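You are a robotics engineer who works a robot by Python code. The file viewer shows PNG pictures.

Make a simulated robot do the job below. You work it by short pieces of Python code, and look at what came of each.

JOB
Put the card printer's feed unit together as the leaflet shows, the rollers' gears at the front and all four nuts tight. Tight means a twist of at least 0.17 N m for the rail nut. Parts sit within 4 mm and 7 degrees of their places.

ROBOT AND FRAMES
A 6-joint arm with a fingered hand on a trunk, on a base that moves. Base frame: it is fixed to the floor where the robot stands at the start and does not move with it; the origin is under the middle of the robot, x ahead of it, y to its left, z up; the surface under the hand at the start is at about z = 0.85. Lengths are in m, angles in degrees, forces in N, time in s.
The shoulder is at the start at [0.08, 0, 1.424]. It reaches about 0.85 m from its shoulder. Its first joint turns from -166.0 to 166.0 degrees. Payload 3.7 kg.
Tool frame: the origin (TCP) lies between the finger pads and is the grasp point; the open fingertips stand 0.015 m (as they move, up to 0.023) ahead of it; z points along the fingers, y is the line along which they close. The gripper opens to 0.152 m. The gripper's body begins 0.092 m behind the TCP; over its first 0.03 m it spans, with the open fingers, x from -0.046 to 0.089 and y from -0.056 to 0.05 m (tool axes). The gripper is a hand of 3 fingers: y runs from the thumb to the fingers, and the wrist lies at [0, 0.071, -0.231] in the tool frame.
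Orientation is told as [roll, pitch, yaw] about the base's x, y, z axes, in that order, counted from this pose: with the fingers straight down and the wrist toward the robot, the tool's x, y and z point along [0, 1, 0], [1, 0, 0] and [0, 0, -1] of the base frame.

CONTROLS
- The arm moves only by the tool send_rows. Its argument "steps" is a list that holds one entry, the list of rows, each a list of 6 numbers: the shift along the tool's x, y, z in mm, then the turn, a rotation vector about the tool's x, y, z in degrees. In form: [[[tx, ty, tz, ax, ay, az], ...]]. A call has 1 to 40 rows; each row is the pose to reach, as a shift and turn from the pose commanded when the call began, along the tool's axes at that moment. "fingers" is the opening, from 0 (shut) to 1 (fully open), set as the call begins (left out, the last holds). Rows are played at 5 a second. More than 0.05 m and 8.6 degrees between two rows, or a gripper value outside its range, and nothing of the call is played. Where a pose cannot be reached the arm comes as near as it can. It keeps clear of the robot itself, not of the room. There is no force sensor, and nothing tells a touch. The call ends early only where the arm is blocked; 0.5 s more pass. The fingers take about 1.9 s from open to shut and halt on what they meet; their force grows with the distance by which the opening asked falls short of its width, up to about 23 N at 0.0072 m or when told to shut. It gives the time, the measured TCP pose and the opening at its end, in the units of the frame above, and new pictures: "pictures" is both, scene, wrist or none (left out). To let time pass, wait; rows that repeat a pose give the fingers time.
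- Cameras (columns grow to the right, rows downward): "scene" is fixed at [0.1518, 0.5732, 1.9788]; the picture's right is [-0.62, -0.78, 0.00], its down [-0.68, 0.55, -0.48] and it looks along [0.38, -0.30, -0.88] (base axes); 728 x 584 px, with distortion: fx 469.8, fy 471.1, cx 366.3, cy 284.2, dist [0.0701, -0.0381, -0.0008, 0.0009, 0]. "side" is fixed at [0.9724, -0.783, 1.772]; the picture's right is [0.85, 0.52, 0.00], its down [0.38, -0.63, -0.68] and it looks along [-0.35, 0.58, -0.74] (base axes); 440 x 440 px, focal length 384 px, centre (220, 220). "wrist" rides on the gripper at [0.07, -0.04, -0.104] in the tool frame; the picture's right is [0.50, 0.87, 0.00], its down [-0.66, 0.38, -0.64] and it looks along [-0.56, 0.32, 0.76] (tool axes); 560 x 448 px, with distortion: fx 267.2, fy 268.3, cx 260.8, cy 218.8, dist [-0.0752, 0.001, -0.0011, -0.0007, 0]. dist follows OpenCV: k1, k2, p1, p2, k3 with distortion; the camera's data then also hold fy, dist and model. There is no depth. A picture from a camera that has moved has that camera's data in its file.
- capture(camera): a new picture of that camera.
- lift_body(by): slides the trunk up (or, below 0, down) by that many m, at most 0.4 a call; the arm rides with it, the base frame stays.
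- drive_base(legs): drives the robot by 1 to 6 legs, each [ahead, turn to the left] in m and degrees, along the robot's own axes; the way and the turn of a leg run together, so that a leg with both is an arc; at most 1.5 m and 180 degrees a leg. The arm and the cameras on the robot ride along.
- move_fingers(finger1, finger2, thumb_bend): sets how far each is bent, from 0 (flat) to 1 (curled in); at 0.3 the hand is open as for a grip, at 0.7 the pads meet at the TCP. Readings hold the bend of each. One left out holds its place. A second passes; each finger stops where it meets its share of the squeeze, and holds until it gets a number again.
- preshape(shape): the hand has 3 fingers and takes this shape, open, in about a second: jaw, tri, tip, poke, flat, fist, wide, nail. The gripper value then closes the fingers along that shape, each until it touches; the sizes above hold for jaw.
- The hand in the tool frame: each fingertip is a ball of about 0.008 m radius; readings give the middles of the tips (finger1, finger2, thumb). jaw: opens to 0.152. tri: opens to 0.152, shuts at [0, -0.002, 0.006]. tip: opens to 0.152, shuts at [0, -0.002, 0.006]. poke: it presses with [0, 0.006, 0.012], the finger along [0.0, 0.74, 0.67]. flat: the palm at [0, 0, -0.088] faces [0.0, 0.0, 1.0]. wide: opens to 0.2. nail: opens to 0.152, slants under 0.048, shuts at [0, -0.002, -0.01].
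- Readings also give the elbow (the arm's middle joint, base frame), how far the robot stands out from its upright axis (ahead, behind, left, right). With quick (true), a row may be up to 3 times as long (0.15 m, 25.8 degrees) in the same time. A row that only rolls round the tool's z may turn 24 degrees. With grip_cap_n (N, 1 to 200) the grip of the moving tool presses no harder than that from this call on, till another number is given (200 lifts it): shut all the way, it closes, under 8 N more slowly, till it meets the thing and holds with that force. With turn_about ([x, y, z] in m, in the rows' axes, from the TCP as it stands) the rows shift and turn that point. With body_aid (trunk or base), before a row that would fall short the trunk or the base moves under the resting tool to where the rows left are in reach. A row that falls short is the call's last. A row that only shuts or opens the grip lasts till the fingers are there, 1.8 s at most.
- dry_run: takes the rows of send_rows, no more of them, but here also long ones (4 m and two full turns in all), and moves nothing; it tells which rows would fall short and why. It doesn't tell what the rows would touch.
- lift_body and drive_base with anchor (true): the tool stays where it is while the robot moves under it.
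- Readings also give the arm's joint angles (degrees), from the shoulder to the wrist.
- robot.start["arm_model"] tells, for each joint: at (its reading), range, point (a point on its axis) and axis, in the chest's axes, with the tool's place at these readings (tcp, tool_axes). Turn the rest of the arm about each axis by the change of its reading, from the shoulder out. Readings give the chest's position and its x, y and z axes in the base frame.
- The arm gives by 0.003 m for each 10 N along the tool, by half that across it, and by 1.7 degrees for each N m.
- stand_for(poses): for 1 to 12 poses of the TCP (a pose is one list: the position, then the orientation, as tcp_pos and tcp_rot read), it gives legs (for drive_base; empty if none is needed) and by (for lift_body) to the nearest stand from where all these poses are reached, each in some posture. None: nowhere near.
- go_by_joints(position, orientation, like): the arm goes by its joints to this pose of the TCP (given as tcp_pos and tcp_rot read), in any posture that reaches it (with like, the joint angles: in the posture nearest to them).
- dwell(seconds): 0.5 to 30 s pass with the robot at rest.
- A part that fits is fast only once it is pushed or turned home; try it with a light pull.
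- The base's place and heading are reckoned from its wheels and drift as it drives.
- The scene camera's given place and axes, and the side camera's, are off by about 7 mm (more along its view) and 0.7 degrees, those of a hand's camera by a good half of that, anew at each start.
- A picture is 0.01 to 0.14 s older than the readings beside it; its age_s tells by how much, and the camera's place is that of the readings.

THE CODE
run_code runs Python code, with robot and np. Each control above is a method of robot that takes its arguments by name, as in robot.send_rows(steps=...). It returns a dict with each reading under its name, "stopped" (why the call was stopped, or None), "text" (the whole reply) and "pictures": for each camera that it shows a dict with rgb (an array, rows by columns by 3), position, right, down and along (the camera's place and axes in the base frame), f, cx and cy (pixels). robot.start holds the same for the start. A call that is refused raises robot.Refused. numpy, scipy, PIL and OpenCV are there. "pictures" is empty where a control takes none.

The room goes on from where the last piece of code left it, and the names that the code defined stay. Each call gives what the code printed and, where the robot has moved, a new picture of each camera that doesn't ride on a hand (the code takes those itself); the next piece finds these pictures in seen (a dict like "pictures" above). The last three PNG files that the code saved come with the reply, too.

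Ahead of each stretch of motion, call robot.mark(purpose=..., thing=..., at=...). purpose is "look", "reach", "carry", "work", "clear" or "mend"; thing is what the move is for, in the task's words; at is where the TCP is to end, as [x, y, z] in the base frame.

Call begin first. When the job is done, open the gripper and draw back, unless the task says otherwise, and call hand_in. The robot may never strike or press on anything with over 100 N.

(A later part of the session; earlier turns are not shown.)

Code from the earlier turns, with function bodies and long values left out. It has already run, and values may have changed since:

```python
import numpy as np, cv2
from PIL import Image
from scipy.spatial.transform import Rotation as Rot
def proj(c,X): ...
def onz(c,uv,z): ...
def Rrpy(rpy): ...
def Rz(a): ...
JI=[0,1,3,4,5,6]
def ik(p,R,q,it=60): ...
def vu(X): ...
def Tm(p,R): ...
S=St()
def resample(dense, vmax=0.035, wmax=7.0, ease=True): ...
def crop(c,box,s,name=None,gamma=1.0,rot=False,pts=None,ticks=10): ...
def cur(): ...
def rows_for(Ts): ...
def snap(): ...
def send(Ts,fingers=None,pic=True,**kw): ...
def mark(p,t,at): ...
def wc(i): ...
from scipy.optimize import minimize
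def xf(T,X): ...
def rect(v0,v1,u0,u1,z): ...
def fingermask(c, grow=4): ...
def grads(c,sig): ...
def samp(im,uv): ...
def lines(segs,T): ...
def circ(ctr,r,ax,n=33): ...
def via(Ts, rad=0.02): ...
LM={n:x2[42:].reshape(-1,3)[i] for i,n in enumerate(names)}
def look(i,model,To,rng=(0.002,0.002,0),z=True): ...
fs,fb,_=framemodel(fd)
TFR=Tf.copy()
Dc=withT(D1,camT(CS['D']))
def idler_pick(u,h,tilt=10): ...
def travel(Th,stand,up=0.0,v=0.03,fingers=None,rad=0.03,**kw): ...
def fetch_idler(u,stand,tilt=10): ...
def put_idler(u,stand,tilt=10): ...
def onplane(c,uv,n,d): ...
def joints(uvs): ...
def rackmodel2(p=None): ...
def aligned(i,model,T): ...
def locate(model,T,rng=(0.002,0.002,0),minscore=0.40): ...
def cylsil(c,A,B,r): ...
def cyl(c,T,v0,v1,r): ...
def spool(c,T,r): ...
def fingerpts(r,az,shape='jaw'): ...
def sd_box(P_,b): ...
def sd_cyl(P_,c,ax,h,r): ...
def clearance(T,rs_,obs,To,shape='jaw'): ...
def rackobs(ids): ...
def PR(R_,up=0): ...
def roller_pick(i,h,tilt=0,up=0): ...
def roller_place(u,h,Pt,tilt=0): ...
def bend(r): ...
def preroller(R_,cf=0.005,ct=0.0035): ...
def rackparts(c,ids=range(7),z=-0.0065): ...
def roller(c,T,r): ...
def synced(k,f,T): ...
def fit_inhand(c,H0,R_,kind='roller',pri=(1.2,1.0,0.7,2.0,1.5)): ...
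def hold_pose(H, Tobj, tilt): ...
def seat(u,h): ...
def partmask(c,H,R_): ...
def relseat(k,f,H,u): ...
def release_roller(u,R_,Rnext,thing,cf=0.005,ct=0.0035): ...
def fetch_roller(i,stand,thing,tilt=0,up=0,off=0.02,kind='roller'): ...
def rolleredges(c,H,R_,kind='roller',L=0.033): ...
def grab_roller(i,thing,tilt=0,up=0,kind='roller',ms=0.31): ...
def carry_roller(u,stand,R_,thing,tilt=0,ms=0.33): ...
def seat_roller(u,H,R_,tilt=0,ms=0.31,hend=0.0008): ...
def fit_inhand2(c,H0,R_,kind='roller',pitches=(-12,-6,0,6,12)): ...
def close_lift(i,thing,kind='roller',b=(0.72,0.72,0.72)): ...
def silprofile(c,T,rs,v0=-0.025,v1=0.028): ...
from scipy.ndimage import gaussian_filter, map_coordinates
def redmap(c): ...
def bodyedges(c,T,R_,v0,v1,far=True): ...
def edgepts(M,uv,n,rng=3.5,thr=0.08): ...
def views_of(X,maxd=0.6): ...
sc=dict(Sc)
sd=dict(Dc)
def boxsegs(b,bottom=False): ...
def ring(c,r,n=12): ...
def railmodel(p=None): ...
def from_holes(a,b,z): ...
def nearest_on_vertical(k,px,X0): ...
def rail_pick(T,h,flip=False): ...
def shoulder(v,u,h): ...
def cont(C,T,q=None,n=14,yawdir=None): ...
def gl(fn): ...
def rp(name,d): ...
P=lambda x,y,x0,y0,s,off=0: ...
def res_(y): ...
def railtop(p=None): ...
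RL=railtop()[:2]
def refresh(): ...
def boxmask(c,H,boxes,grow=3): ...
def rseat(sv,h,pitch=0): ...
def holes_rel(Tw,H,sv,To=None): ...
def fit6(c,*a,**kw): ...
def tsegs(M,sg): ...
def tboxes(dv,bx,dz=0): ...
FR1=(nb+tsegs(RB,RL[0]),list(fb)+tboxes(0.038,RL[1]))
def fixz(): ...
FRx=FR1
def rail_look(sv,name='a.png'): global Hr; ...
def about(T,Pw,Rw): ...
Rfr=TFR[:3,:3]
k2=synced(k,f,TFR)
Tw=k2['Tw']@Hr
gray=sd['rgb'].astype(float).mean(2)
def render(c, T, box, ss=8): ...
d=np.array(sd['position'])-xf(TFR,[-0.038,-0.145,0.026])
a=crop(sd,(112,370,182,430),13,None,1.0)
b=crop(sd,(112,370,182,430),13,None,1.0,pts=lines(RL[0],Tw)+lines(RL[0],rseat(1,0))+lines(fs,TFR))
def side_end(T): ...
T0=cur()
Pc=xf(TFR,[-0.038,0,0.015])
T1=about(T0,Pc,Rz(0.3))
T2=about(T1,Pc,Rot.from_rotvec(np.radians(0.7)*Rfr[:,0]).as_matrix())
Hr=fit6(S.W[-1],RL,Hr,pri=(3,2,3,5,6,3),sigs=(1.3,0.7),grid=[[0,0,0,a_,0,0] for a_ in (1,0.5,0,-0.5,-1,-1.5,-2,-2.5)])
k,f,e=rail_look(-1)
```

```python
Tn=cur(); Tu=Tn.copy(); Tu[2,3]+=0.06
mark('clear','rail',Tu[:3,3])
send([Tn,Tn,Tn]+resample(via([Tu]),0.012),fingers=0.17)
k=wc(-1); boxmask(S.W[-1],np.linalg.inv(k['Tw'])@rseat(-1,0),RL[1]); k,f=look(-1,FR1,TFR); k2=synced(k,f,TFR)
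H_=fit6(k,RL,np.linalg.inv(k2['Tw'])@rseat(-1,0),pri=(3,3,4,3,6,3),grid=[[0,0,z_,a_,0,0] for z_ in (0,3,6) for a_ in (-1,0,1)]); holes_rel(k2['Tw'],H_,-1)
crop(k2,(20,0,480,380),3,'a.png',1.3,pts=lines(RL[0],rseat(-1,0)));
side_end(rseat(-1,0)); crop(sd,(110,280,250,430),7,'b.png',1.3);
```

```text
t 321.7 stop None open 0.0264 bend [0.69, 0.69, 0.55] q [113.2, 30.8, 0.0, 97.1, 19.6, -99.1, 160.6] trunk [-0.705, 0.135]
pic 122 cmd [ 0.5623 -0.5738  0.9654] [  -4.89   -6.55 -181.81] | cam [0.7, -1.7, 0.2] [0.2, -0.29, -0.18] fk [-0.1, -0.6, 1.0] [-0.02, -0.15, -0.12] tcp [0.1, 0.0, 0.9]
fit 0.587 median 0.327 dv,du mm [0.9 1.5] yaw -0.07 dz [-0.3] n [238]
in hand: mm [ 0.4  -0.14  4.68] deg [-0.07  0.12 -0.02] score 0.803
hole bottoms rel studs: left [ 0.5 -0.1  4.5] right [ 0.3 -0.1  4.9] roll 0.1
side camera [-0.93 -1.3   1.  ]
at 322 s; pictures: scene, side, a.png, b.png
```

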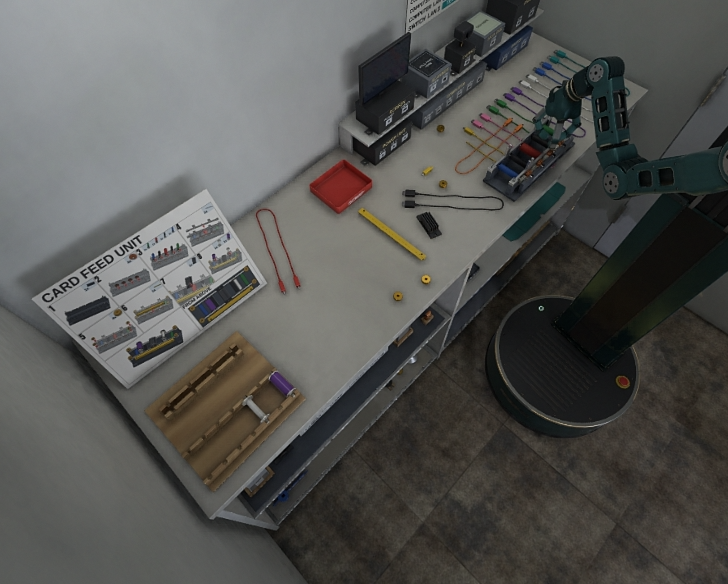

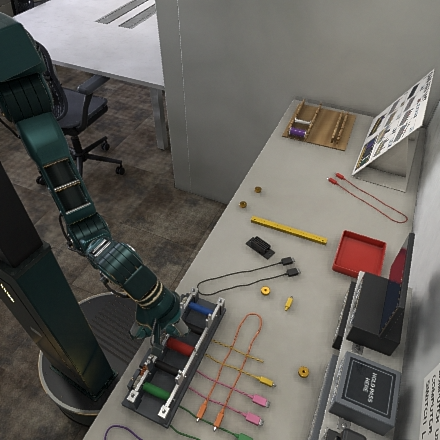

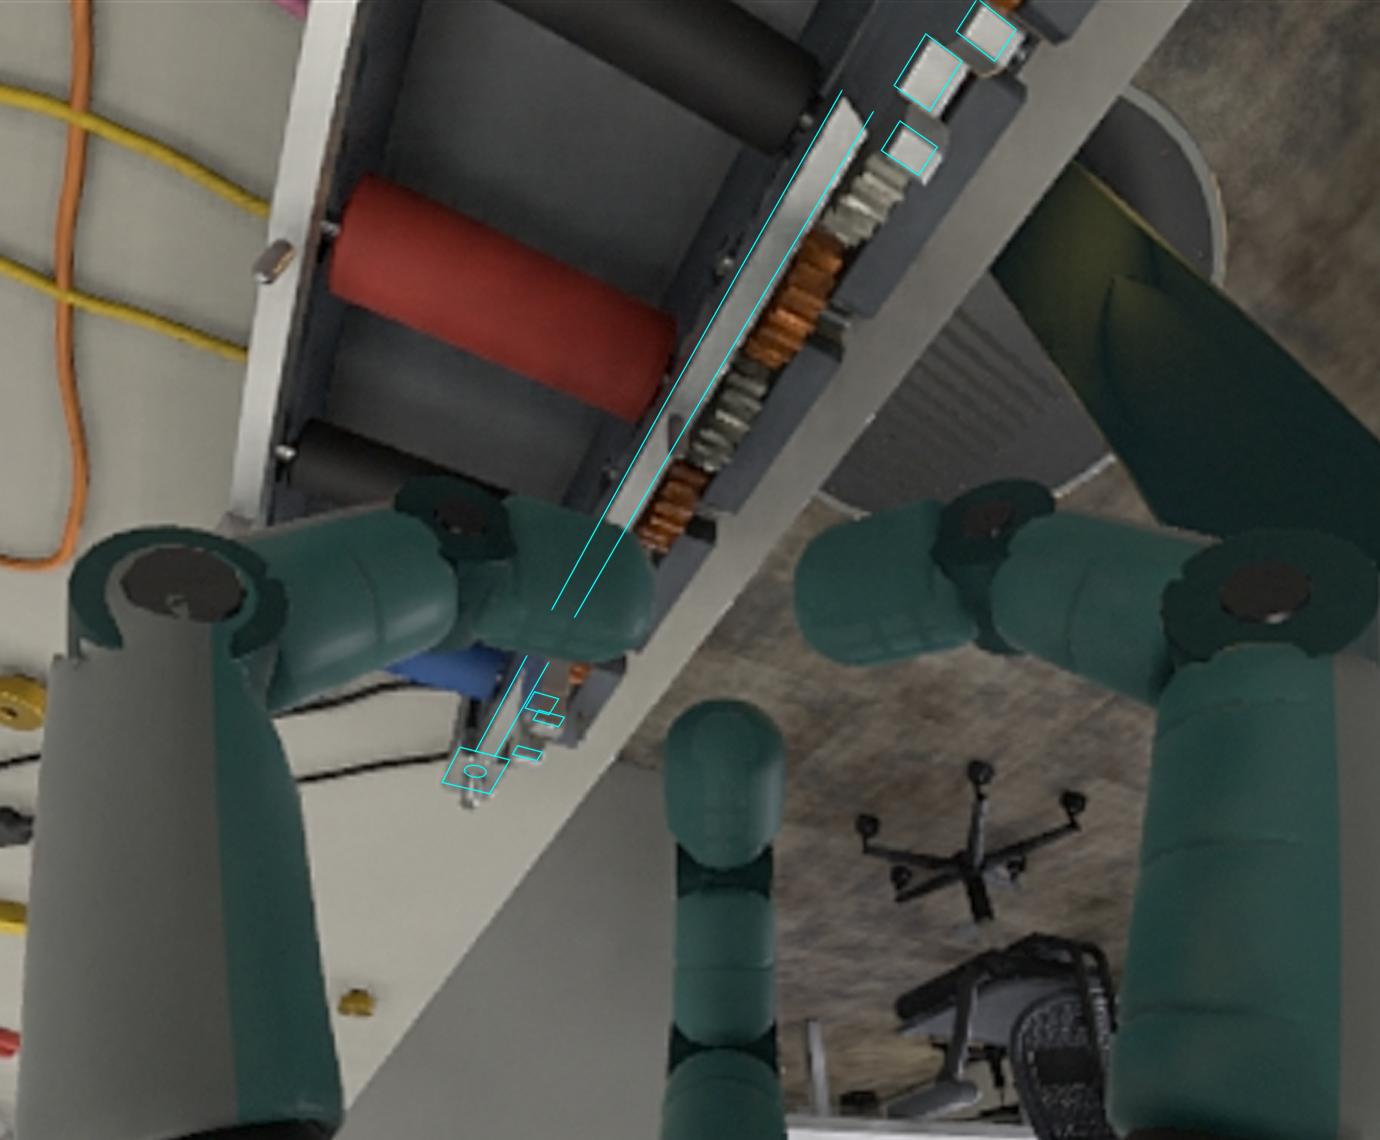

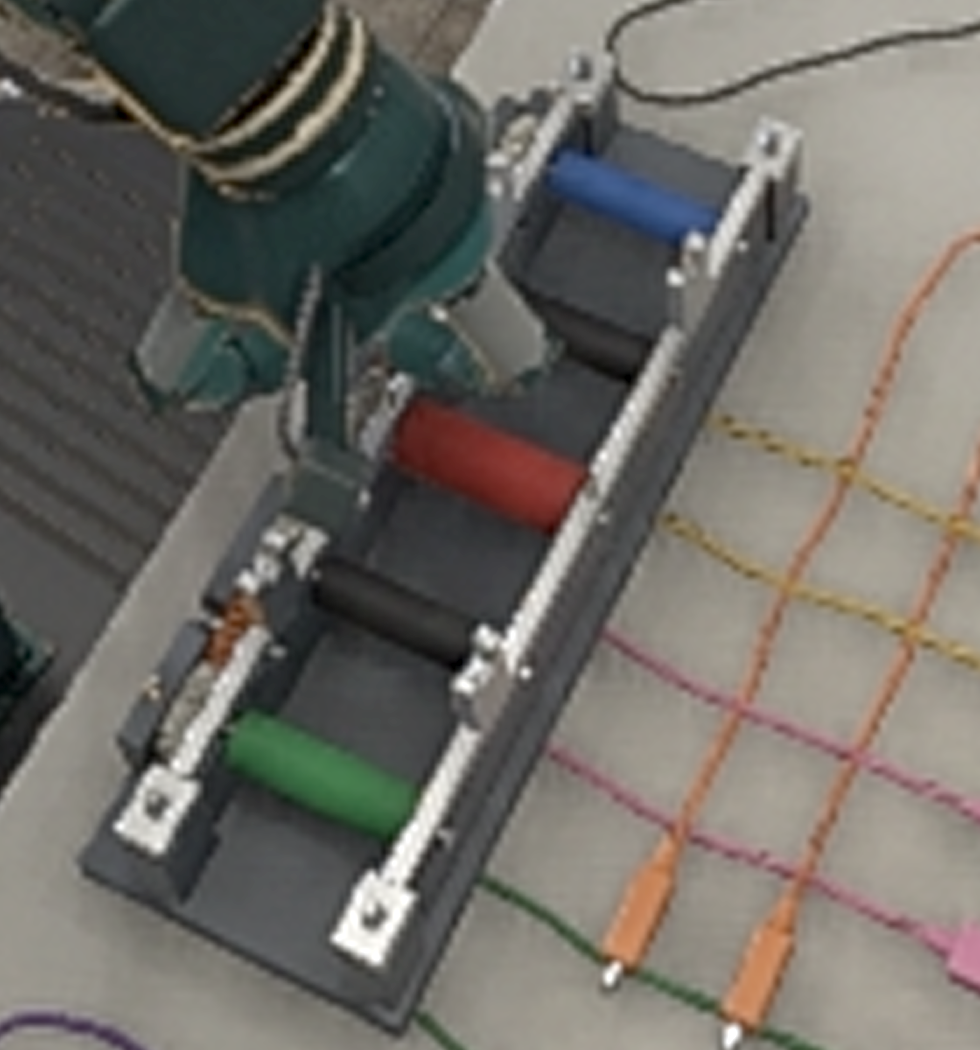

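```python
snap(); S.W[-1].pop('extra',None)
k=wc(-1); k2=synced(k,f,TFR)
def endzoom(k2,sv,su=1,s=16,w=28):
    uv=proj(k2,xf(TFR,[sv*0.038,su*0.145,0.009])); box=(uv[0]-w,uv[1]-w,uv[0]+w,uv[1]+w)
    L=[xf(TFR,circ((sv*0.038,su*0.145,0.02),0.003,2)),xf(TFR,circ((sv*0.038,su*0.145,0.0083),0.0035,2))]+lines(rect(sv*0.038-0.008,sv*0.038+0.008,su*0.134,su*0.156,0)+rect(sv*0.038-0.008,sv*0.038+0.008,su*0.134,su*0.156,0.0083),TFR)
    n=2*w*s-2; return np.hstack([crop(k2,box,s,None,1.3)[:n,:n],crop(k2,box,s,None,1.3,pts=L)[:n,:n]])
Image.fromarray(endzoom(k2,-1)).save('a.png')
box=(215,10,335,170)
Image.fromarray(np.hstack([crop(k2,box,7,None,1.9),crop(k2,box,7,None,1.9,pts=lines(fs,TFR)+lines([((-0.035,-0.13,z),(-0.035,0,z)) for z in (0,0.0085)],TFR))])).save('b.png')
sc['rgb']=robot.capture(camera='scene')['pictures']['scene']['rgb']
Image.fromarray(np.hstack([crop(sc,(478,150,538,210),15,None,1.4),crop(sc,(478,150,538,210),15,None,1.4,pts=lines(RL[0],rseat(-1,0))+lines(RL[0],rseat(1,0)))])).save('c.png')
```

```text
pic 123 cmd [ 0.5623 -0.5738  0.9654] [  -4.89   -6.55 -181.81] | cam [0.7, -1.7, 0.2] [0.2, -0.29, -0.18] fk [-0.1, -0.6, 1.0] [-0.02, -0.15, -0.12] tcp [0.1, 0.0, 0.9]
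at 322 s; pictures: a.png, b.png, c.png
```

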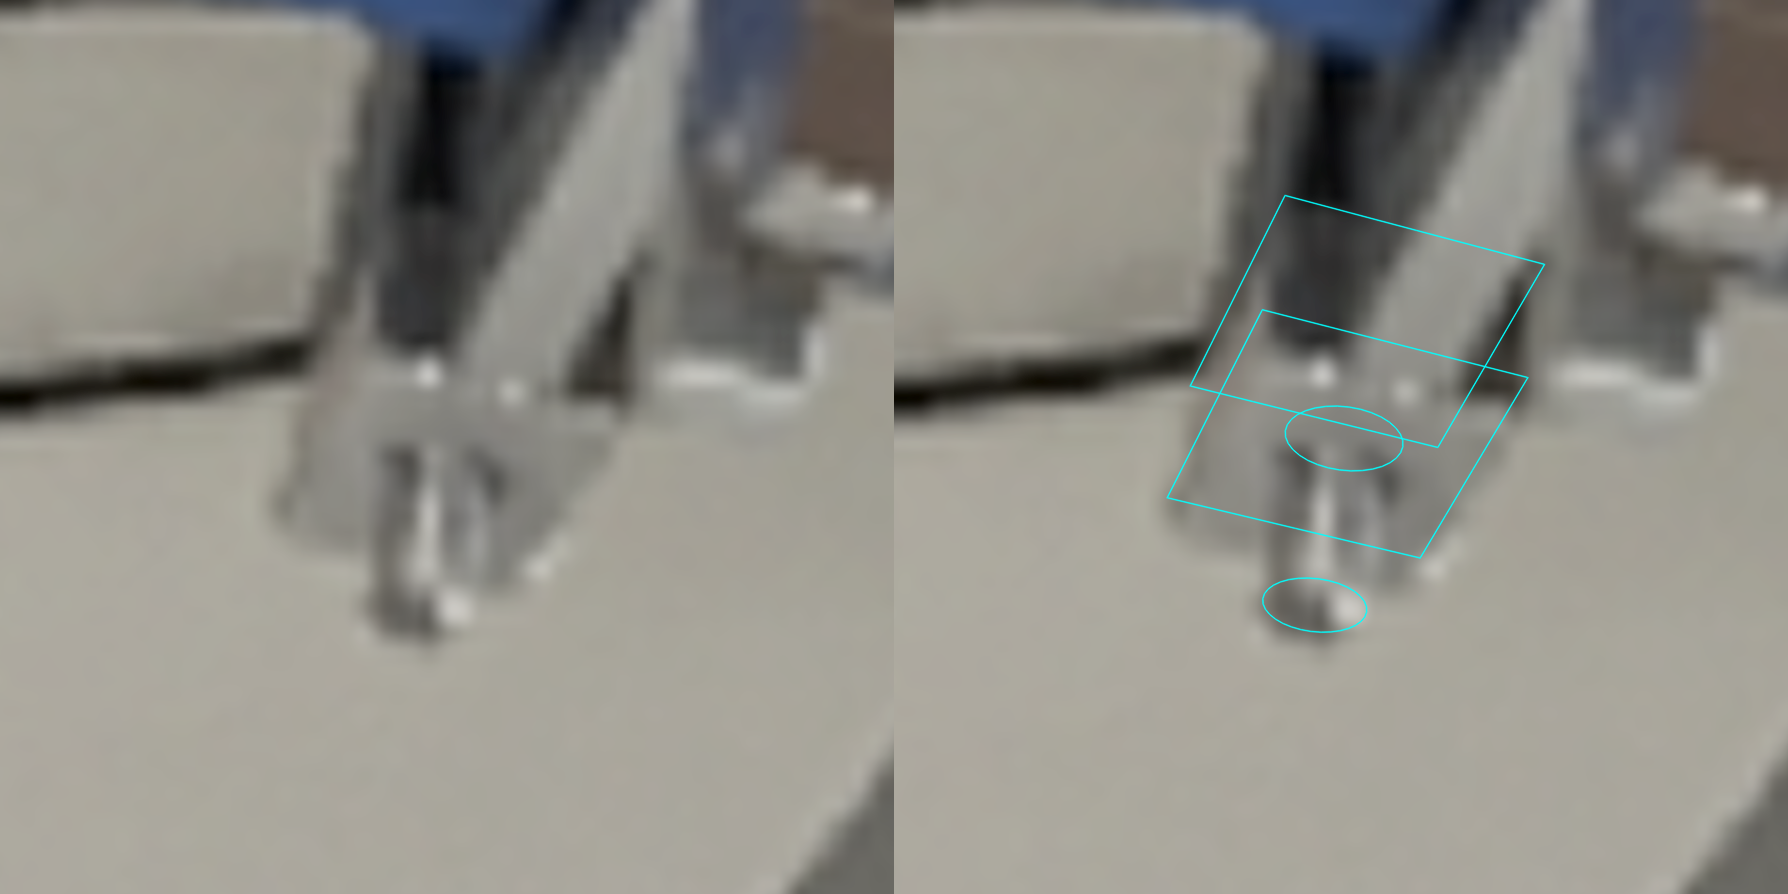

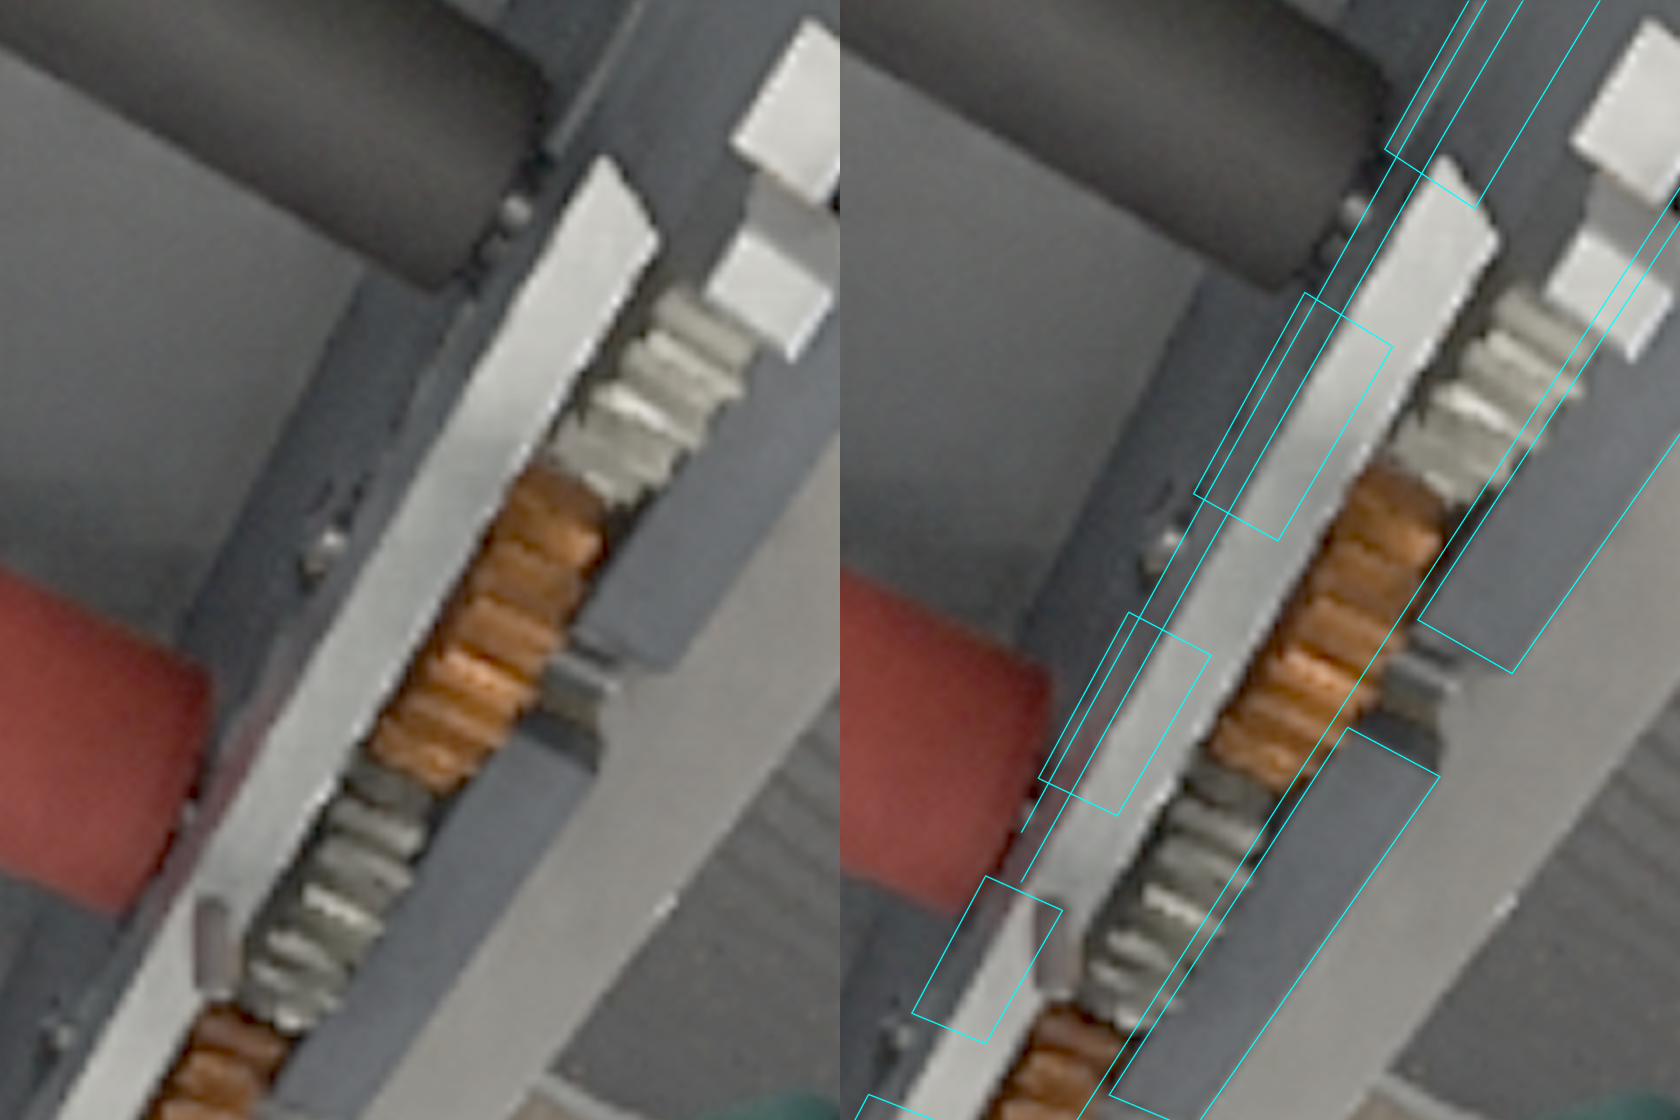

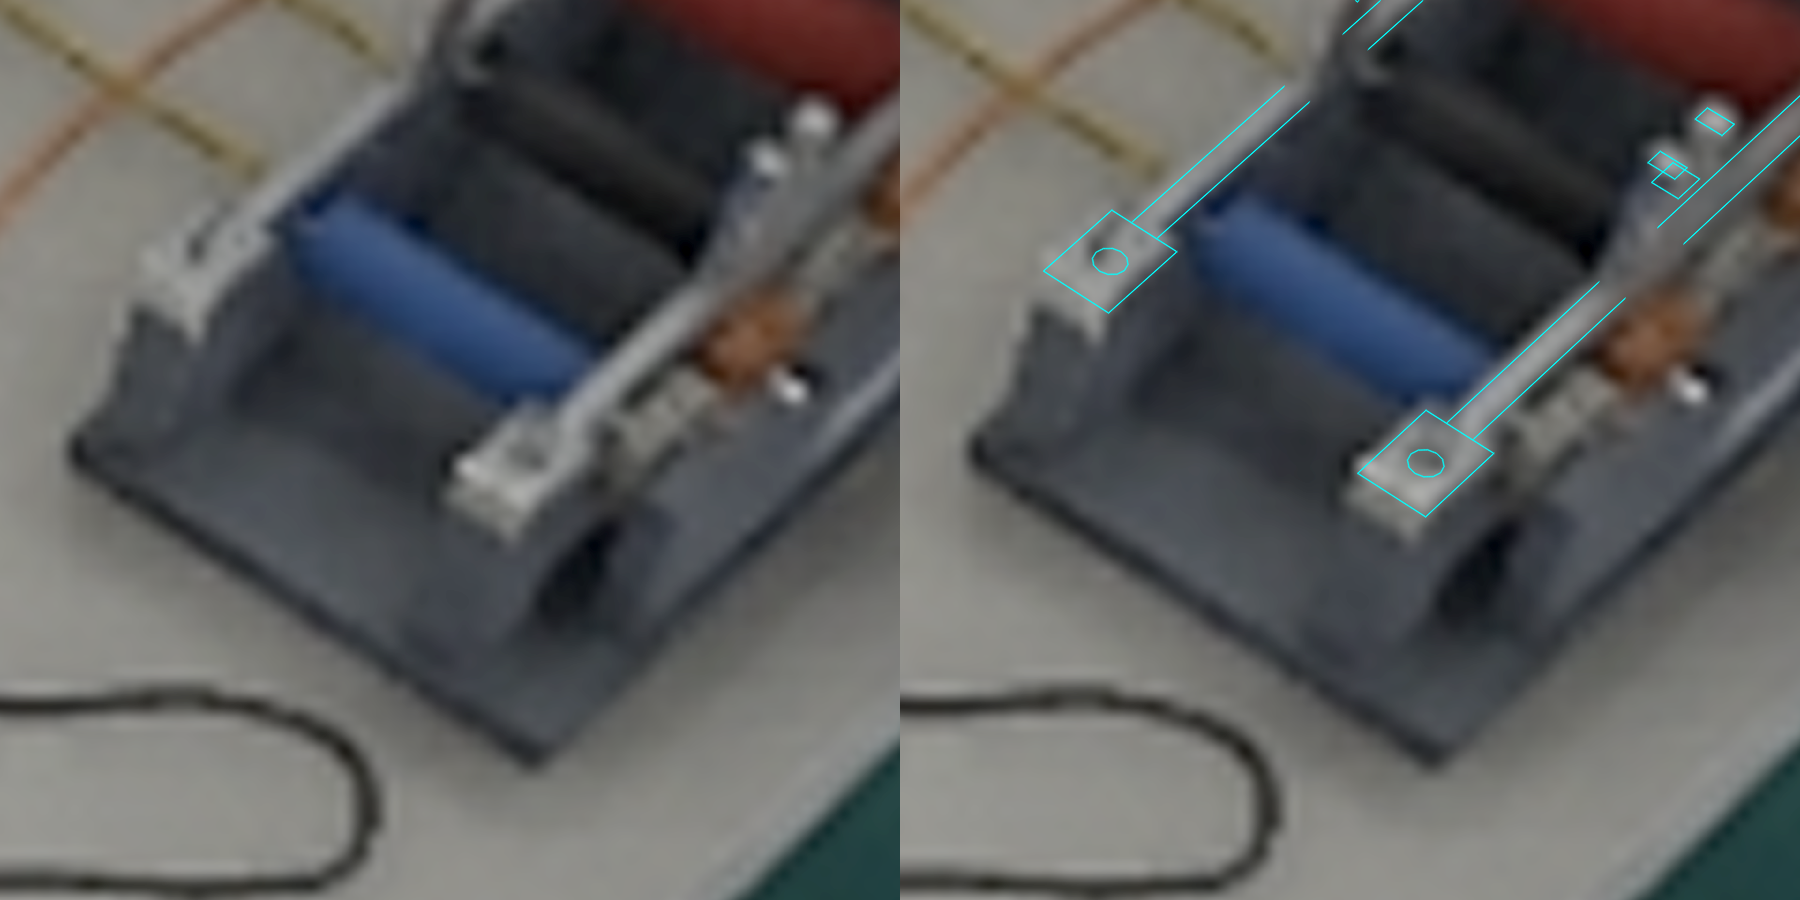

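```python
ims=[]
for j,nm in [(108,'nutA'),(108,'nutB'),(109,'nutA'),(109,'nutB'),(111,'nutB'),(122,'nutC'),(112,'nutC')]:
    k_=wc(j); uv=proj(k_,LM[nm]-[0,0,0.005]); print(j,nm,np.round(uv),round(np.linalg.norm(LM[nm]-k_['position']),3))
    ims.append(crop(k_,(uv[0]-20,uv[1]-20,uv[0]+20,uv[1]+20),12,None,1.2)[:478,:478])
ims.append(ims[-1]*0)
Image.fromarray(np.vstack([np.hstack(ims[:4]),np.hstack(ims[4:])])).save('a.png')
# frame shift check against the first side picture
d0_=dict(Dc); b=(112,370,200,435)
Image.fromarray(np.hstack([crop(d0_,b,10,None,1.3,pts=lines(fs,TFR)),crop(sd,b,10,None,1.3,pts=lines(fs,TFR))])).save('b.png')
```

```text
108 nutA [149. 273.] 0.317
108 nutB [216. 306.] 0.351
109 nutA [131. 331.] 0.283
109 nutB [212. 360.] 0.322
111 nutB [211. 349.] 0.326
122 nutC [ 26. 233.] 0.405
112 nutC [  1. 257.] 0.398
at 322 s; pictures: a.png, b.png
```

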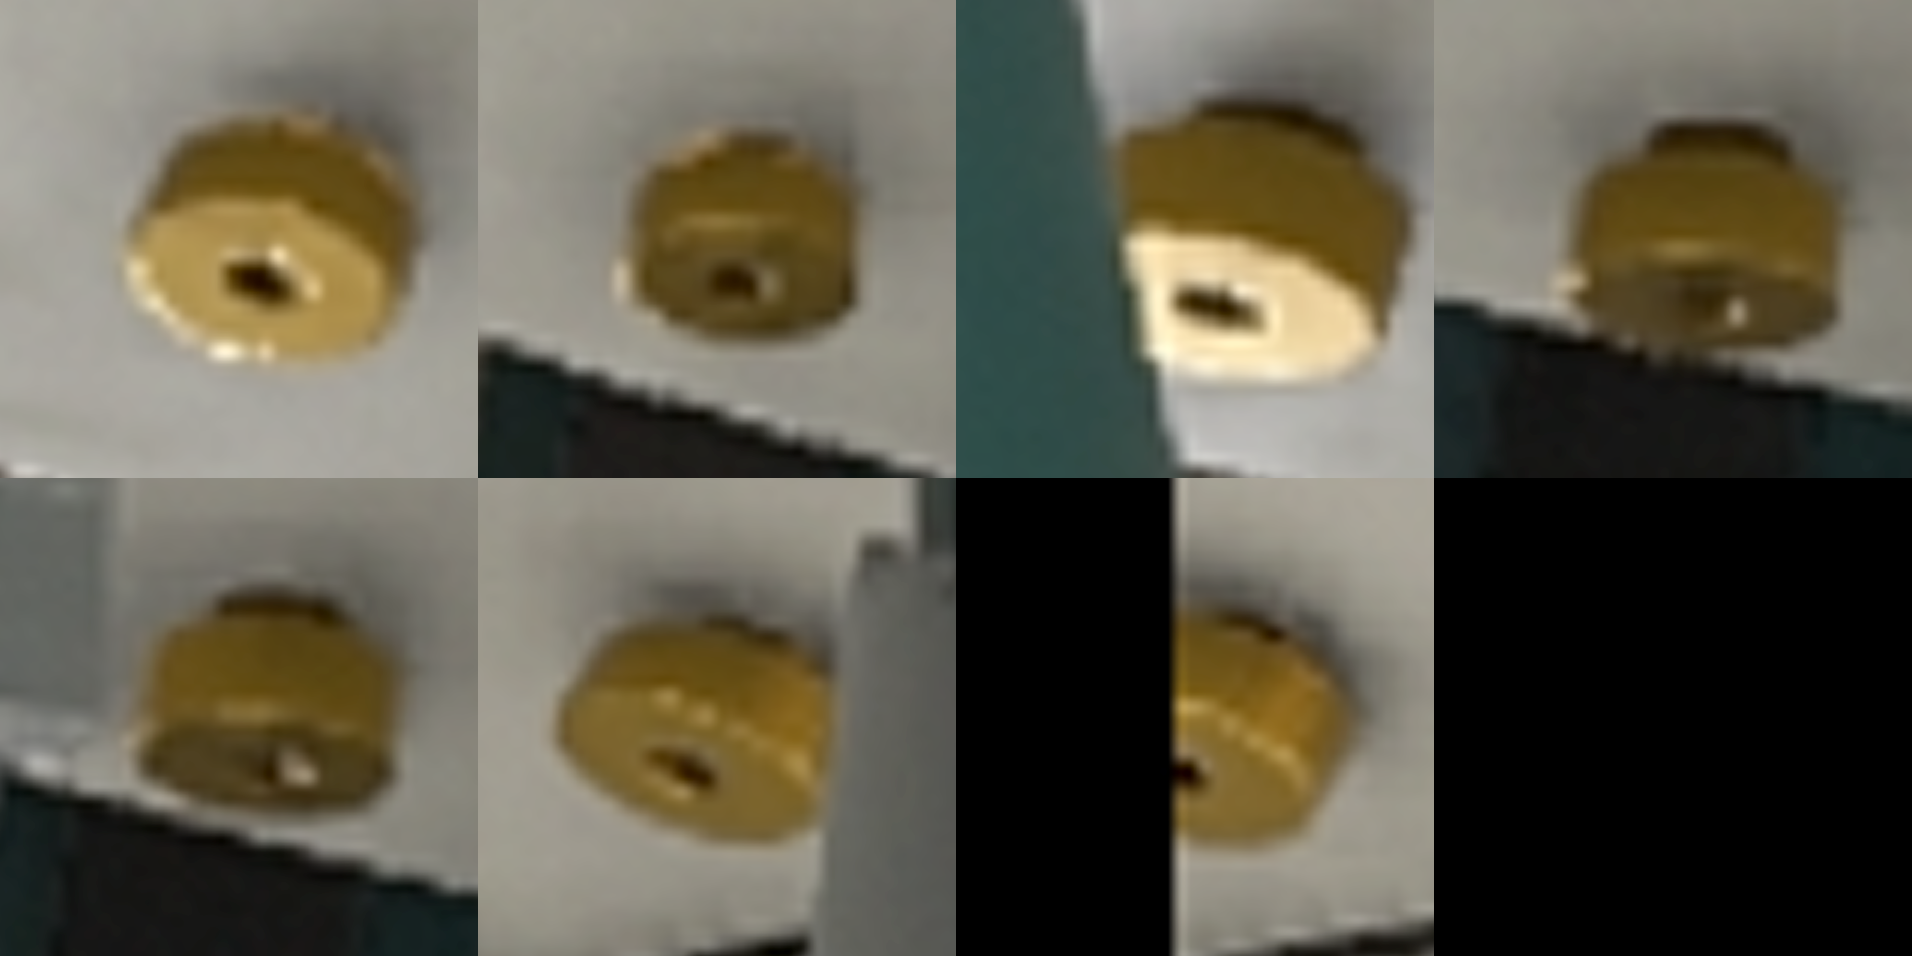

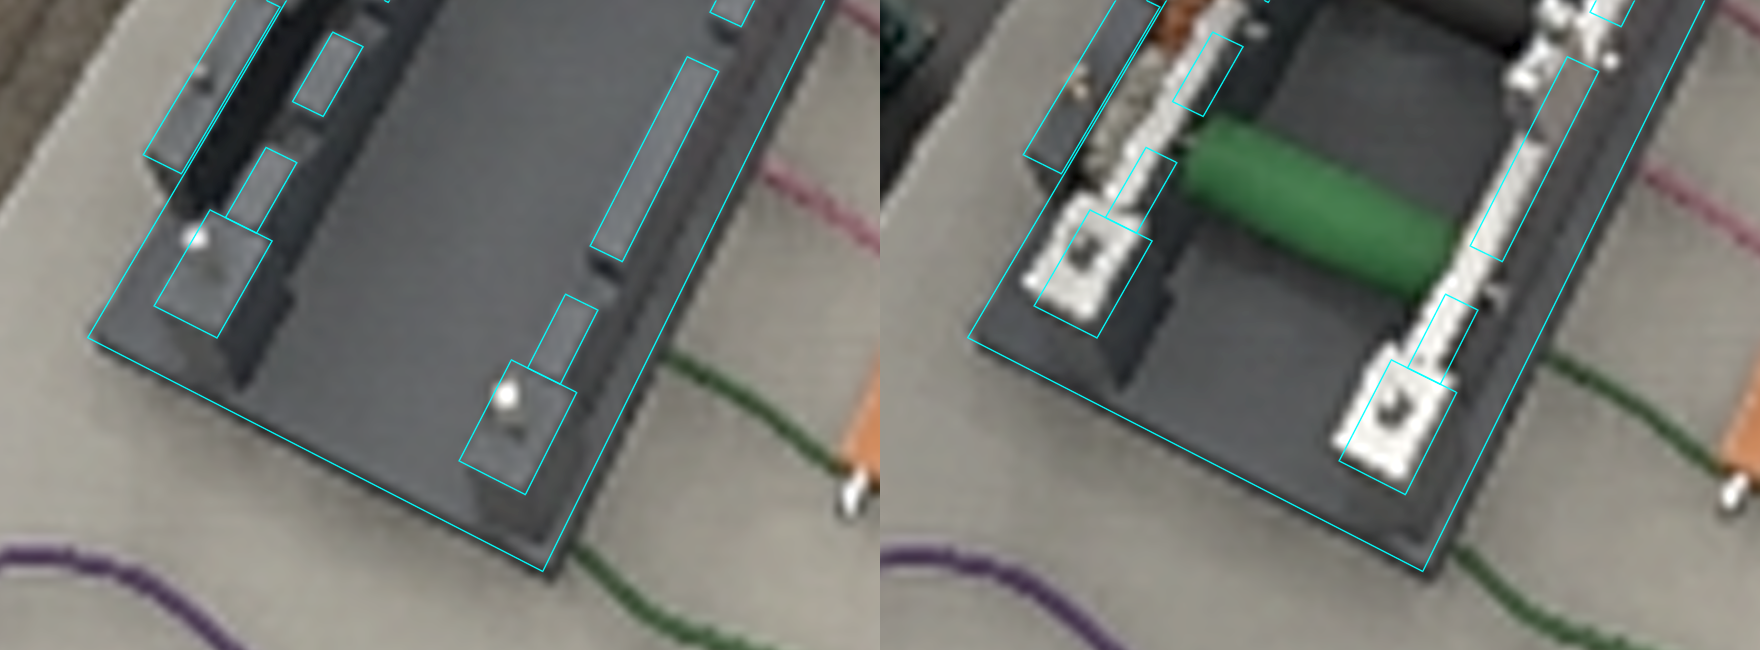

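```python
def nutedges(c,T,d,hole=True):
    o=xf(np.linalg.inv(T),c['position']); a=np.arctan2(o[1],o[0]); D=np.hypot(o[0],o[1]); P_=[];Dd=[]
    def arc(r,z,a0,a1,n):
        for t in np.radians(np.linspace(a0,a1,n))+a: P_.append([r*np.cos(t),r*np.sin(t),z]);Dd.append([-np.sin(t),np.cos(t),0])
    arc(d['R'],d['H'],0,354,60)
    if hole: arc(d['rh'],d['H'],0,345,16)
    s=np.degrees(np.arccos(min(0.999,d['R']/D))); arc(d['R'],d['hc'],-s,s,30)
    for sg in (-1,1):
        t=a+sg*np.radians(s)
        for z in np.linspace(d['hc'],d['H'],7): P_.append([d['R']*np.cos(t),d['R']*np.sin(t),z]);Dd.append([0,0,1])
    if (d['R']-d['Rc'])*(o[2]/max(D-d['Rc'],1e-4))<d['hc']-0.001: arc(d['Rc'],0,-50,50,12)
    return np.array(P_),np.array(Dd,float)
def nutscore(c,G,T,d,ok=None):
    P_,Dd=nutedges(c,T,d); uv=proj(c,xf(T,P_)); t=proj(c,xf(T,P_+Dd*1e-3))-uv; L=np.linalg.norm(t,axis=1); n=np.c_[-t[:,1],t[:,0]]/L[:,None]
    g_=np.sqrt(((samp(G[0],uv)*n[:,:1]+samp(G[1],uv)*n[:,1:])**2).sum(1)); w=np.ones(len(uv))
    if ok is not None: w=ok[np.clip(uv[:,1],0,447).astype(int),np.clip(uv[:,0],0,559).astype(int)]*1.0
    return (np.sqrt(g_+0.004)*w).sum()/max(w.sum(),1)
def nutlines(T,d): return [xf(T,circ((0,0,z),r,2)) for z,r in [(d['H'],d['R']),(d['hc'],d['R']),(d['H'],d['rh']),(0,d['Rc'])]]
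dN=dict(R=0.012,H=0.015,hc=0.005,Rc=0.007,rh=0.003)
vs=[(108,'nutA'),(108,'nutB'),(109,'nutB'),(111,'nutB'),(122,'nutC'),(109,'nutA')]
Ks=[wc(j) for j,_ in vs]; Gs=[grads(k_,0.7) for k_ in Ks]; oks=[~fingermask(k_,1) for k_ in Ks]
hp=[(255,283,0),(737,283,1),(1712,303,3),(275,770-478,0),(682,770-478,1),(1220,308,2)]
T0s=[]
for (j,nm),k_,(x,y,col) in zip(vs,Ks,hp):
    uv=proj(k_,LM[nm]-[0,0,0.005]); px=uv-20+np.array([x-478*col,y])/12; X=onz(k_,px,0.8665); T0s.append(Tm([X[0],X[1],0.8515],np.eye(3))); print(j,nm,vu(X))
keys=['R','H','hc','Rc']
def ob(y):
    d=dict(dN); d.update({k_:dN[k_]+y[i_]*1e-3 for i_,k_ in enumerate(keys)})
    return -np.mean([nutscore(k_,G,Tm([y[4+2*i_]*1e-3,y[5+2*i_]*1e-3,-y[1]*1e-3],np.eye(3))@T_,d,ok) for i_,(k_,G,T_,ok) in enumerate(zip(Ks,Gs,T0s,oks))])
r=minimize(ob,np.zeros(4+2*len(vs)),method='Powell',bounds=[(-2.5,2.5)]*(4+2*len(vs))); y=r.x; print(np.round(y,2))
d=dict(dN); d.update({k_:dN[k_]+y[i_]*1e-3 for i_,k_ in enumerate(keys)}); ims=[]
for i_,(k_,T_) in enumerate(zip(Ks,T0s)):
    T_=Tm([y[4+2*i_]*1e-3,y[5+2*i_]*1e-3,-y[1]*1e-3],np.eye(3))@T_; uv=proj(k_,xf(T_,[0,0,0.008])); ims.append(crop(k_,(uv[0]-20,uv[1]-20,uv[0]+20,uv[1]+20),12,None,1.2,pts=nutlines(T_,d))[:478,:478])
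Image.fromarray(np.vstack([np.hstack(ims[:3]),np.hstack(ims[3:])])).save('a.png')
```

```text
108 nutA [0.5875 0.0613 0.8665]
108 nutB [ 0.5664 -0.0287  0.8665]
109 nutB [ 0.5676 -0.0297  0.8665]
111 nutB [ 0.569  -0.029   0.8665]
122 nutC [ 0.7404 -0.3247  0.8665]
109 nutA [0.588  0.0606 0.8665]
[-0.87 -1.02  0.12 -1.02  2.5   2.5  -0.29 -0.53 -1.61  0.24 -0.05  0.57  0.2  -0.74  2.5   2.5 ]
at 322 s; pictures: a.png
```

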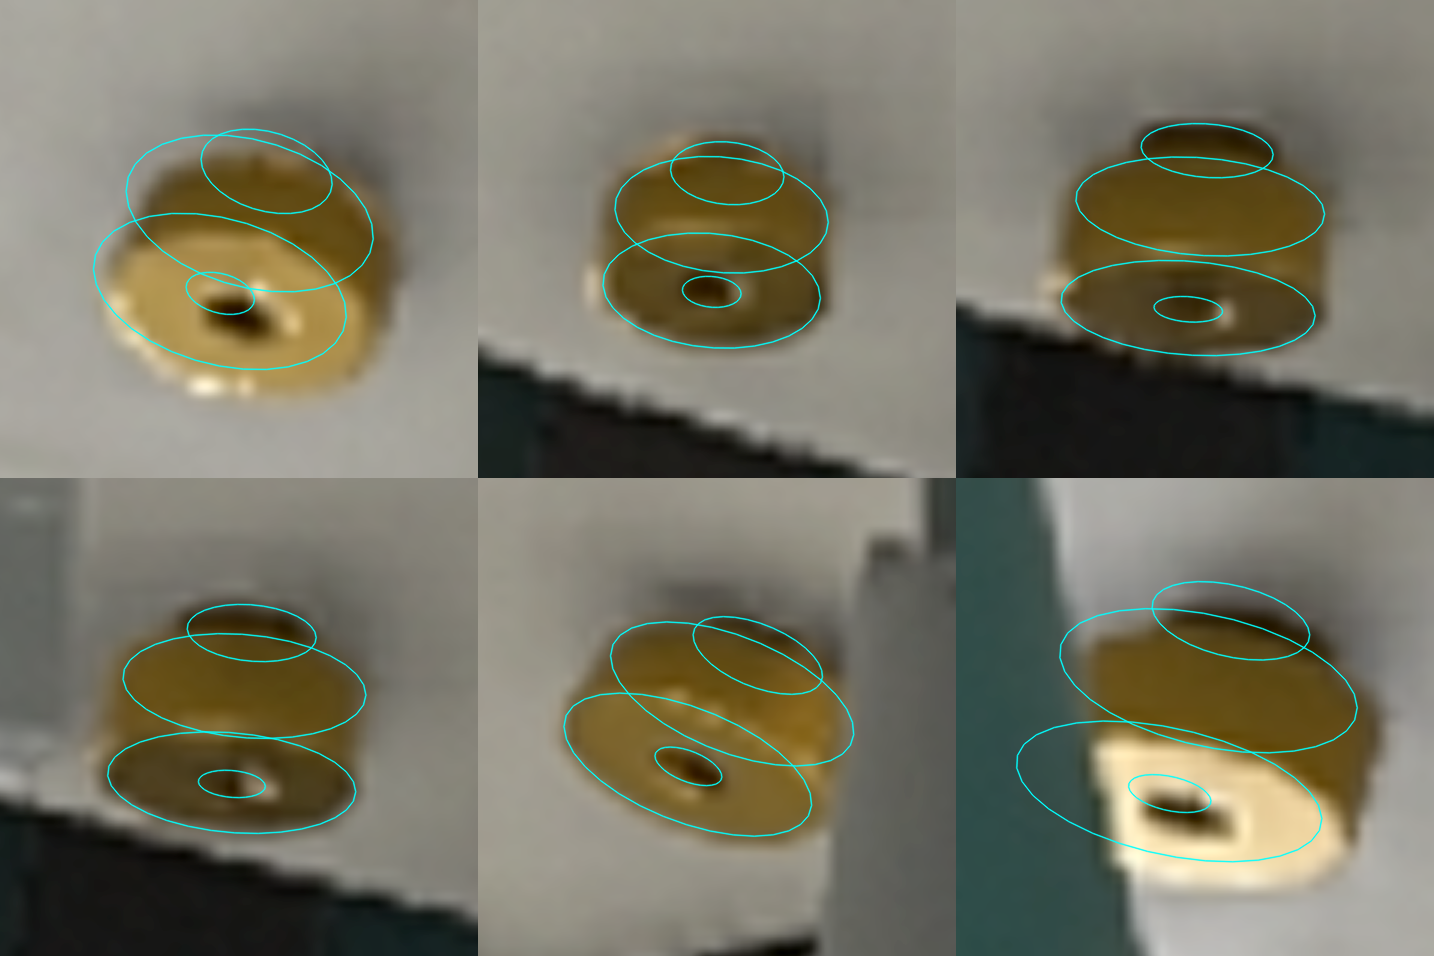

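```python
def sweep(rad,dz,j1=60,tilt=0,step=6,verbose=False):
    # shoulder axis at (0.08,0); arm points j1 degrees clockwise from ahead; start at yaw -110 relative to the arm
    a=-j1; p=np.array([0.08+rad*np.cos(np.radians(a)),rad*np.sin(np.radians(a)),dz]); out={}
    def R_(y): return Rrpy([0,0,a+y])@Rot.from_euler('x',tilt,degrees=True).as_matrix()
    qs,e=ik(p,R_(-110),[j1+10,35,0,70,35,-90,110],300)
    if e>2e-4: return None
    for sgn in (-1,1):
        q=qs.copy(); y=-110
        while abs(y)<400:
            q2,e=ik(p,R_(y+sgn*step),q,60)
            if e>2e-4 or q2[5]<-114.5 or q2[3]<3 or abs(q2[6])>170.5: break
            y+=sgn*step; q=q2; out[y]=q[JI].copy()
    if not out: return None
    if verbose:
        for y in sorted(out)[::3]: print(y,np.round(out[y]))
    return min(out),max(out)
for dz in (-0.42,-0.48,-0.52,-0.555):
    print(dz,[(r_,sweep(r_,dz)) for r_ in (0.36,0.40,0.42,0.43,0.44,0.45,0.46,0.48,0.52)])
```

```text
-0.42 [(0.36, (-164, -116)), (0.4, (-164, -104)), (0.42, (-170, -98)), (0.43, (-170, -98)), (0.44, (-170, -98)), (0.45, (-170, -92)), (0.46, (-170, -92)), (0.48, (-170, -86)), (0.52, (-170, -68))]
-0.48 [(0.36, (-170, -92)), (0.4, (-170, -86)), (0.42, (-170, -86)), (0.43, (-170, -80)), (0.44, (-170, -80)), (0.45, (-170, -80)), (0.46, (-170, -74)), (0.48, (-170, -68)), (0.52, (-170, -68))]
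-0.52 [(0.36, (-170, -80)), (0.4, (-170, -74)), (0.42, (-170, -74)), (0.43, (-170, -68)), (0.44, (-170, -62)), (0.45, (-170, -62)), (0.46, (-170, -50)), (0.48, (-170, -44)), (0.52, (-170, -86))]
-0.555 [(0.36, (-170, -74)), (0.4, (-170, -62)), (0.42, (-170, -50)), (0.43, (-170, -44)), (0.44, (-170, 172)), (0.45, (-170, -32)), (0.46, (-170, -44)), (0.48, (-170, -68)), (0.52, (-170, -104))]
at 322 s; pictures: none, as the robot has not moved
```

```python
for tilt in (-2,-3,-4,-6):
  for dz in (-0.52,-0.54,-0.555):
    print(tilt,dz,[(r_,sweep(r_,dz,tilt=tilt)) for r_ in (0.41,0.42,0.43,0.44,0.45,0.46,0.47,0.48,0.49)])
sweep(0.44,-0.55,tilt=-3,verbose=True)
```

```text
-2 -0.52 [(0.41, (-170, -74)), (0.42, (-170, -68)), (0.43, (-170, -68)), (0.44, (-170, -62)), (0.45, (-170, -62)), (0.46, (-170, -50)), (0.47, (-170, 172)), (0.48, (-170, -32)), (0.49, (-170, -50))]
-2 -0.54 [(0.41, (-170, -62)), (0.42, (-170, -62)), (0.43, (-170, -56)), (0.44, (-170, -50)), (0.45, (-170, -38)), (0.46, (-170, 172)), (0.47, (-170, -38)), (0.48, (-170, -50)), (0.49, (-170, -62))]
-2 -0.555 [(0.41, (-170, -56)), (0.42, (-170, -50)), (0.43, (-170, -44)), (0.44, (-170, -20)), (0.45, (-170, 172)), (0.46, (-170, -32)), (0.47, (-170, -50)), (0.48, (-170, -62)), (0.49, (-170, -74))]
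-3 -0.52 [(0.41, (-170, -74)), (0.42, (-170, -68)), (0.43, (-170, -68)), (0.44, (-170, -62)), (0.45, (-170, -62)), (0.46, (-170, -50)), (0.47, (-170, -38)), (0.48, (-170, -20)), (0.49, (-170, -44))]
-3 -0.54 [(0.41, (-170, -62)), (0.42, (-170, -62)), (0.43, (-170, -56)), (0.44, (-170, -50)), (0.45, (-170, -44)), (0.46, (-170, 172)), (0.47, (-170, -26)), (0.48, (-170, -44)), (0.49, (-170, -62))]
-3 -0.555 [(0.41, (-170, -56)), (0.42, (-170, -50)), (0.43, (-170, -44)), (0.44, (-170, -32)), (0.45, (-170, 172)), (0.46, (-170, -26)), (0.47, (-170, -44)), (0.48, (-170, -56)), (0.49, (-170, -68))]
-4 -0.52 [(0.41, (-170, -74)), (0.42, (-170, -68)), (0.43, (-170, -68)), (0.44, (-170, -62)), (0.45, (-170, -56)), (0.46, (-170, -50)), (0.47, (-170, -44)), (0.48, (-170, 172)), (0.49, (-170, -38))]
-4 -0.54 [(0.41, (-170, -62)), (0.42, (-170, -62)), (0.43, (-170, -56)), (0.44, (-170, -50)), (0.45, (-170, -44)), (0.46, (-170, 172)), (0.47, (-170, 172)), (0.48, (-170, -38)), (0.49, (-170, -56))]
-4 -0.555 [(0.41, (-170, -56)), (0.42, (-170, -50)), (0.43, (-170, -44)), (0.44, (-170, -32)), (0.45, (-170, 172)), (0.46, (-170, 172)), (0.47, (-170, -38)), (0.48, (-170, -56)), (0.49, (-170, -68))]
-6 -0.52 [(0.41, (-170, -74)), (0.42, (-170, -68)), (0.43, (-170, -68)), (0.44, (-170, -62)), (0.45, (-170, -56)), (0.46, (-170, -50)), (0.47, (-170, -44)), (0.48, (-170, -20)), (0.49, (-170, 172))]
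-6 -0.54 [(0.41, (-170, -62)), (0.42, (-170, -62)), (0.43, (-170, -56)), (0.44, (-170, -50)), (0.45, (-170, -44)), (0.46, (-170, -32)), (0.47, (-170, 172)), (0.48, (-170, -8)), (0.49, (-170, -44))]
-6 -0.555 [(0.41, (-170, -56)), (0.42, (-170, -50)), (0.43, (-170, -44)), (0.44, (-170, -38)), (0.45, (-170, -14)), (0.46, (-170, 172)), (0.47, (-170, 172)), (0.48, (-170, -44)), (0.49, (-170, -62))]
-170 [ 62.  14.  85.   8. -63. 167.]
-152 [ 64.  16.  83.  20. -67. 145.]
-134 [ 66.  18.  79.  29. -75. 126.]
-116 [ 67.  21.  75.  35. -83. 108.]
-92 [ 68.  26.  67.  37. -95.  87.]
-74 [  67.   29.   60.   35. -103.   71.]
-56 [  66.   33.   54.   29. -110.   55.]
-38 [  64.   36.   47.   22. -114.   37.]
at 322 s; pictures: none, as the robot has not moved
```

```python
def dry_sweep(rad,dz,j1=90,y0=-165,y1=170,tilt=0):
    a=-j1; p=np.array([0.08+rad*np.cos(np.radians(a)),rad*np.sin(np.radians(a)),dz+S.zc])
    Ts=[S.B@Tm(p,Rrpy([0,0,a+y])@Rot.from_euler('x',tilt,degrees=True).as_matrix()) for y in np.arange(y0,y1+1,15)]
    try: t=robot.dry_run(steps=[rows_for(Ts)])['text']
    except Exception as e: t=str(e)
    return t
for r_ in (0.42,0.43,0.44,0.45,0.46):
    print(r_,dry_sweep(r_,-0.555)[:700]); print()
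```

```text
0.42 would fall short: row 10, 11, 12, 13, 14, 15, 16, 17, 18, 19, 20, 21, 22, 23 (row 10: joint 5 at its end (1 is at the shoulder); short by 0.001 m and 16.0 degrees; another posture of the arm reaches the last pose; with body_aid the robot looks for a place from which the rows are in reach)
fingertips at the last pose, as now bent (base frame): [[0.601, -0.302, 0.8], [0.609, -0.267, 0.8], [0.636, -0.292, 0.8]]

0.43 would fall short: row 13, 14, 15, 16, 17, 18, 19, 20, 21, 22, 23 (row 13: joint 6 at its end (1 is at the shoulder); short by 0.002 m and 169.0 degrees; another posture of the arm reaches the last pose; with body_aid the robot looks for a place from which the rows are in reach)
fingertips at the last pose, as now bent (base frame): [[0.611, -0.302, 0.8], [0.619, -0.267, 0.8], [0.646, -0.292, 0.8]]

0.44 would fall short: row 13, 14, 15, 16, 17, 18, 19, 20, 21, 22, 23 (row 13: joint 6 at its end (1 is at the shoulder); short by 0.002 m and 169.0 degrees; another posture of the arm reaches the last pose; with body_aid the robot looks for a place from which the rows are in reach)
fingertips at the last pose, as now bent (base frame): [[0.621, -0.301, 0.8], [0.629, -0.266, 0.8], [0.656, -0.292, 0.8]]

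0.45 would fall short: row 11, 12, 13, 14, 15, 16, 17, 18, 19, 20, 21, 22, 23 (row 11: the arm is stretched; short by 0.002 m and 8.0 degrees; another posture of the arm reaches the last pose; with body_aid the robot looks for a place from which the rows are in reach)
fingertips at the last pose, as now bent (base frame): [[0.631, -0.301, 0.8], [0.639, -0.266, 0.8], [0.666, -0.291, 0.8]]

0.46 would fall short: row 10, 11, 12, 13, 14, 15, 16, 17, 18, 19, 20, 21, 22, 23 (row 10: the arm is stretched; short by 0.002 m and 12.0 degrees; another posture of the arm reaches the last pose; with body_aid the robot looks for a place from which the rows are in reach)
fingertips at the last pose, as now bent (base frame): [[0.641, -0.301, 0.8], [0.649, -0.266, 0.8], [0.676, -0.291, 0.8]]
at 322 s; pictures: scene, side
```

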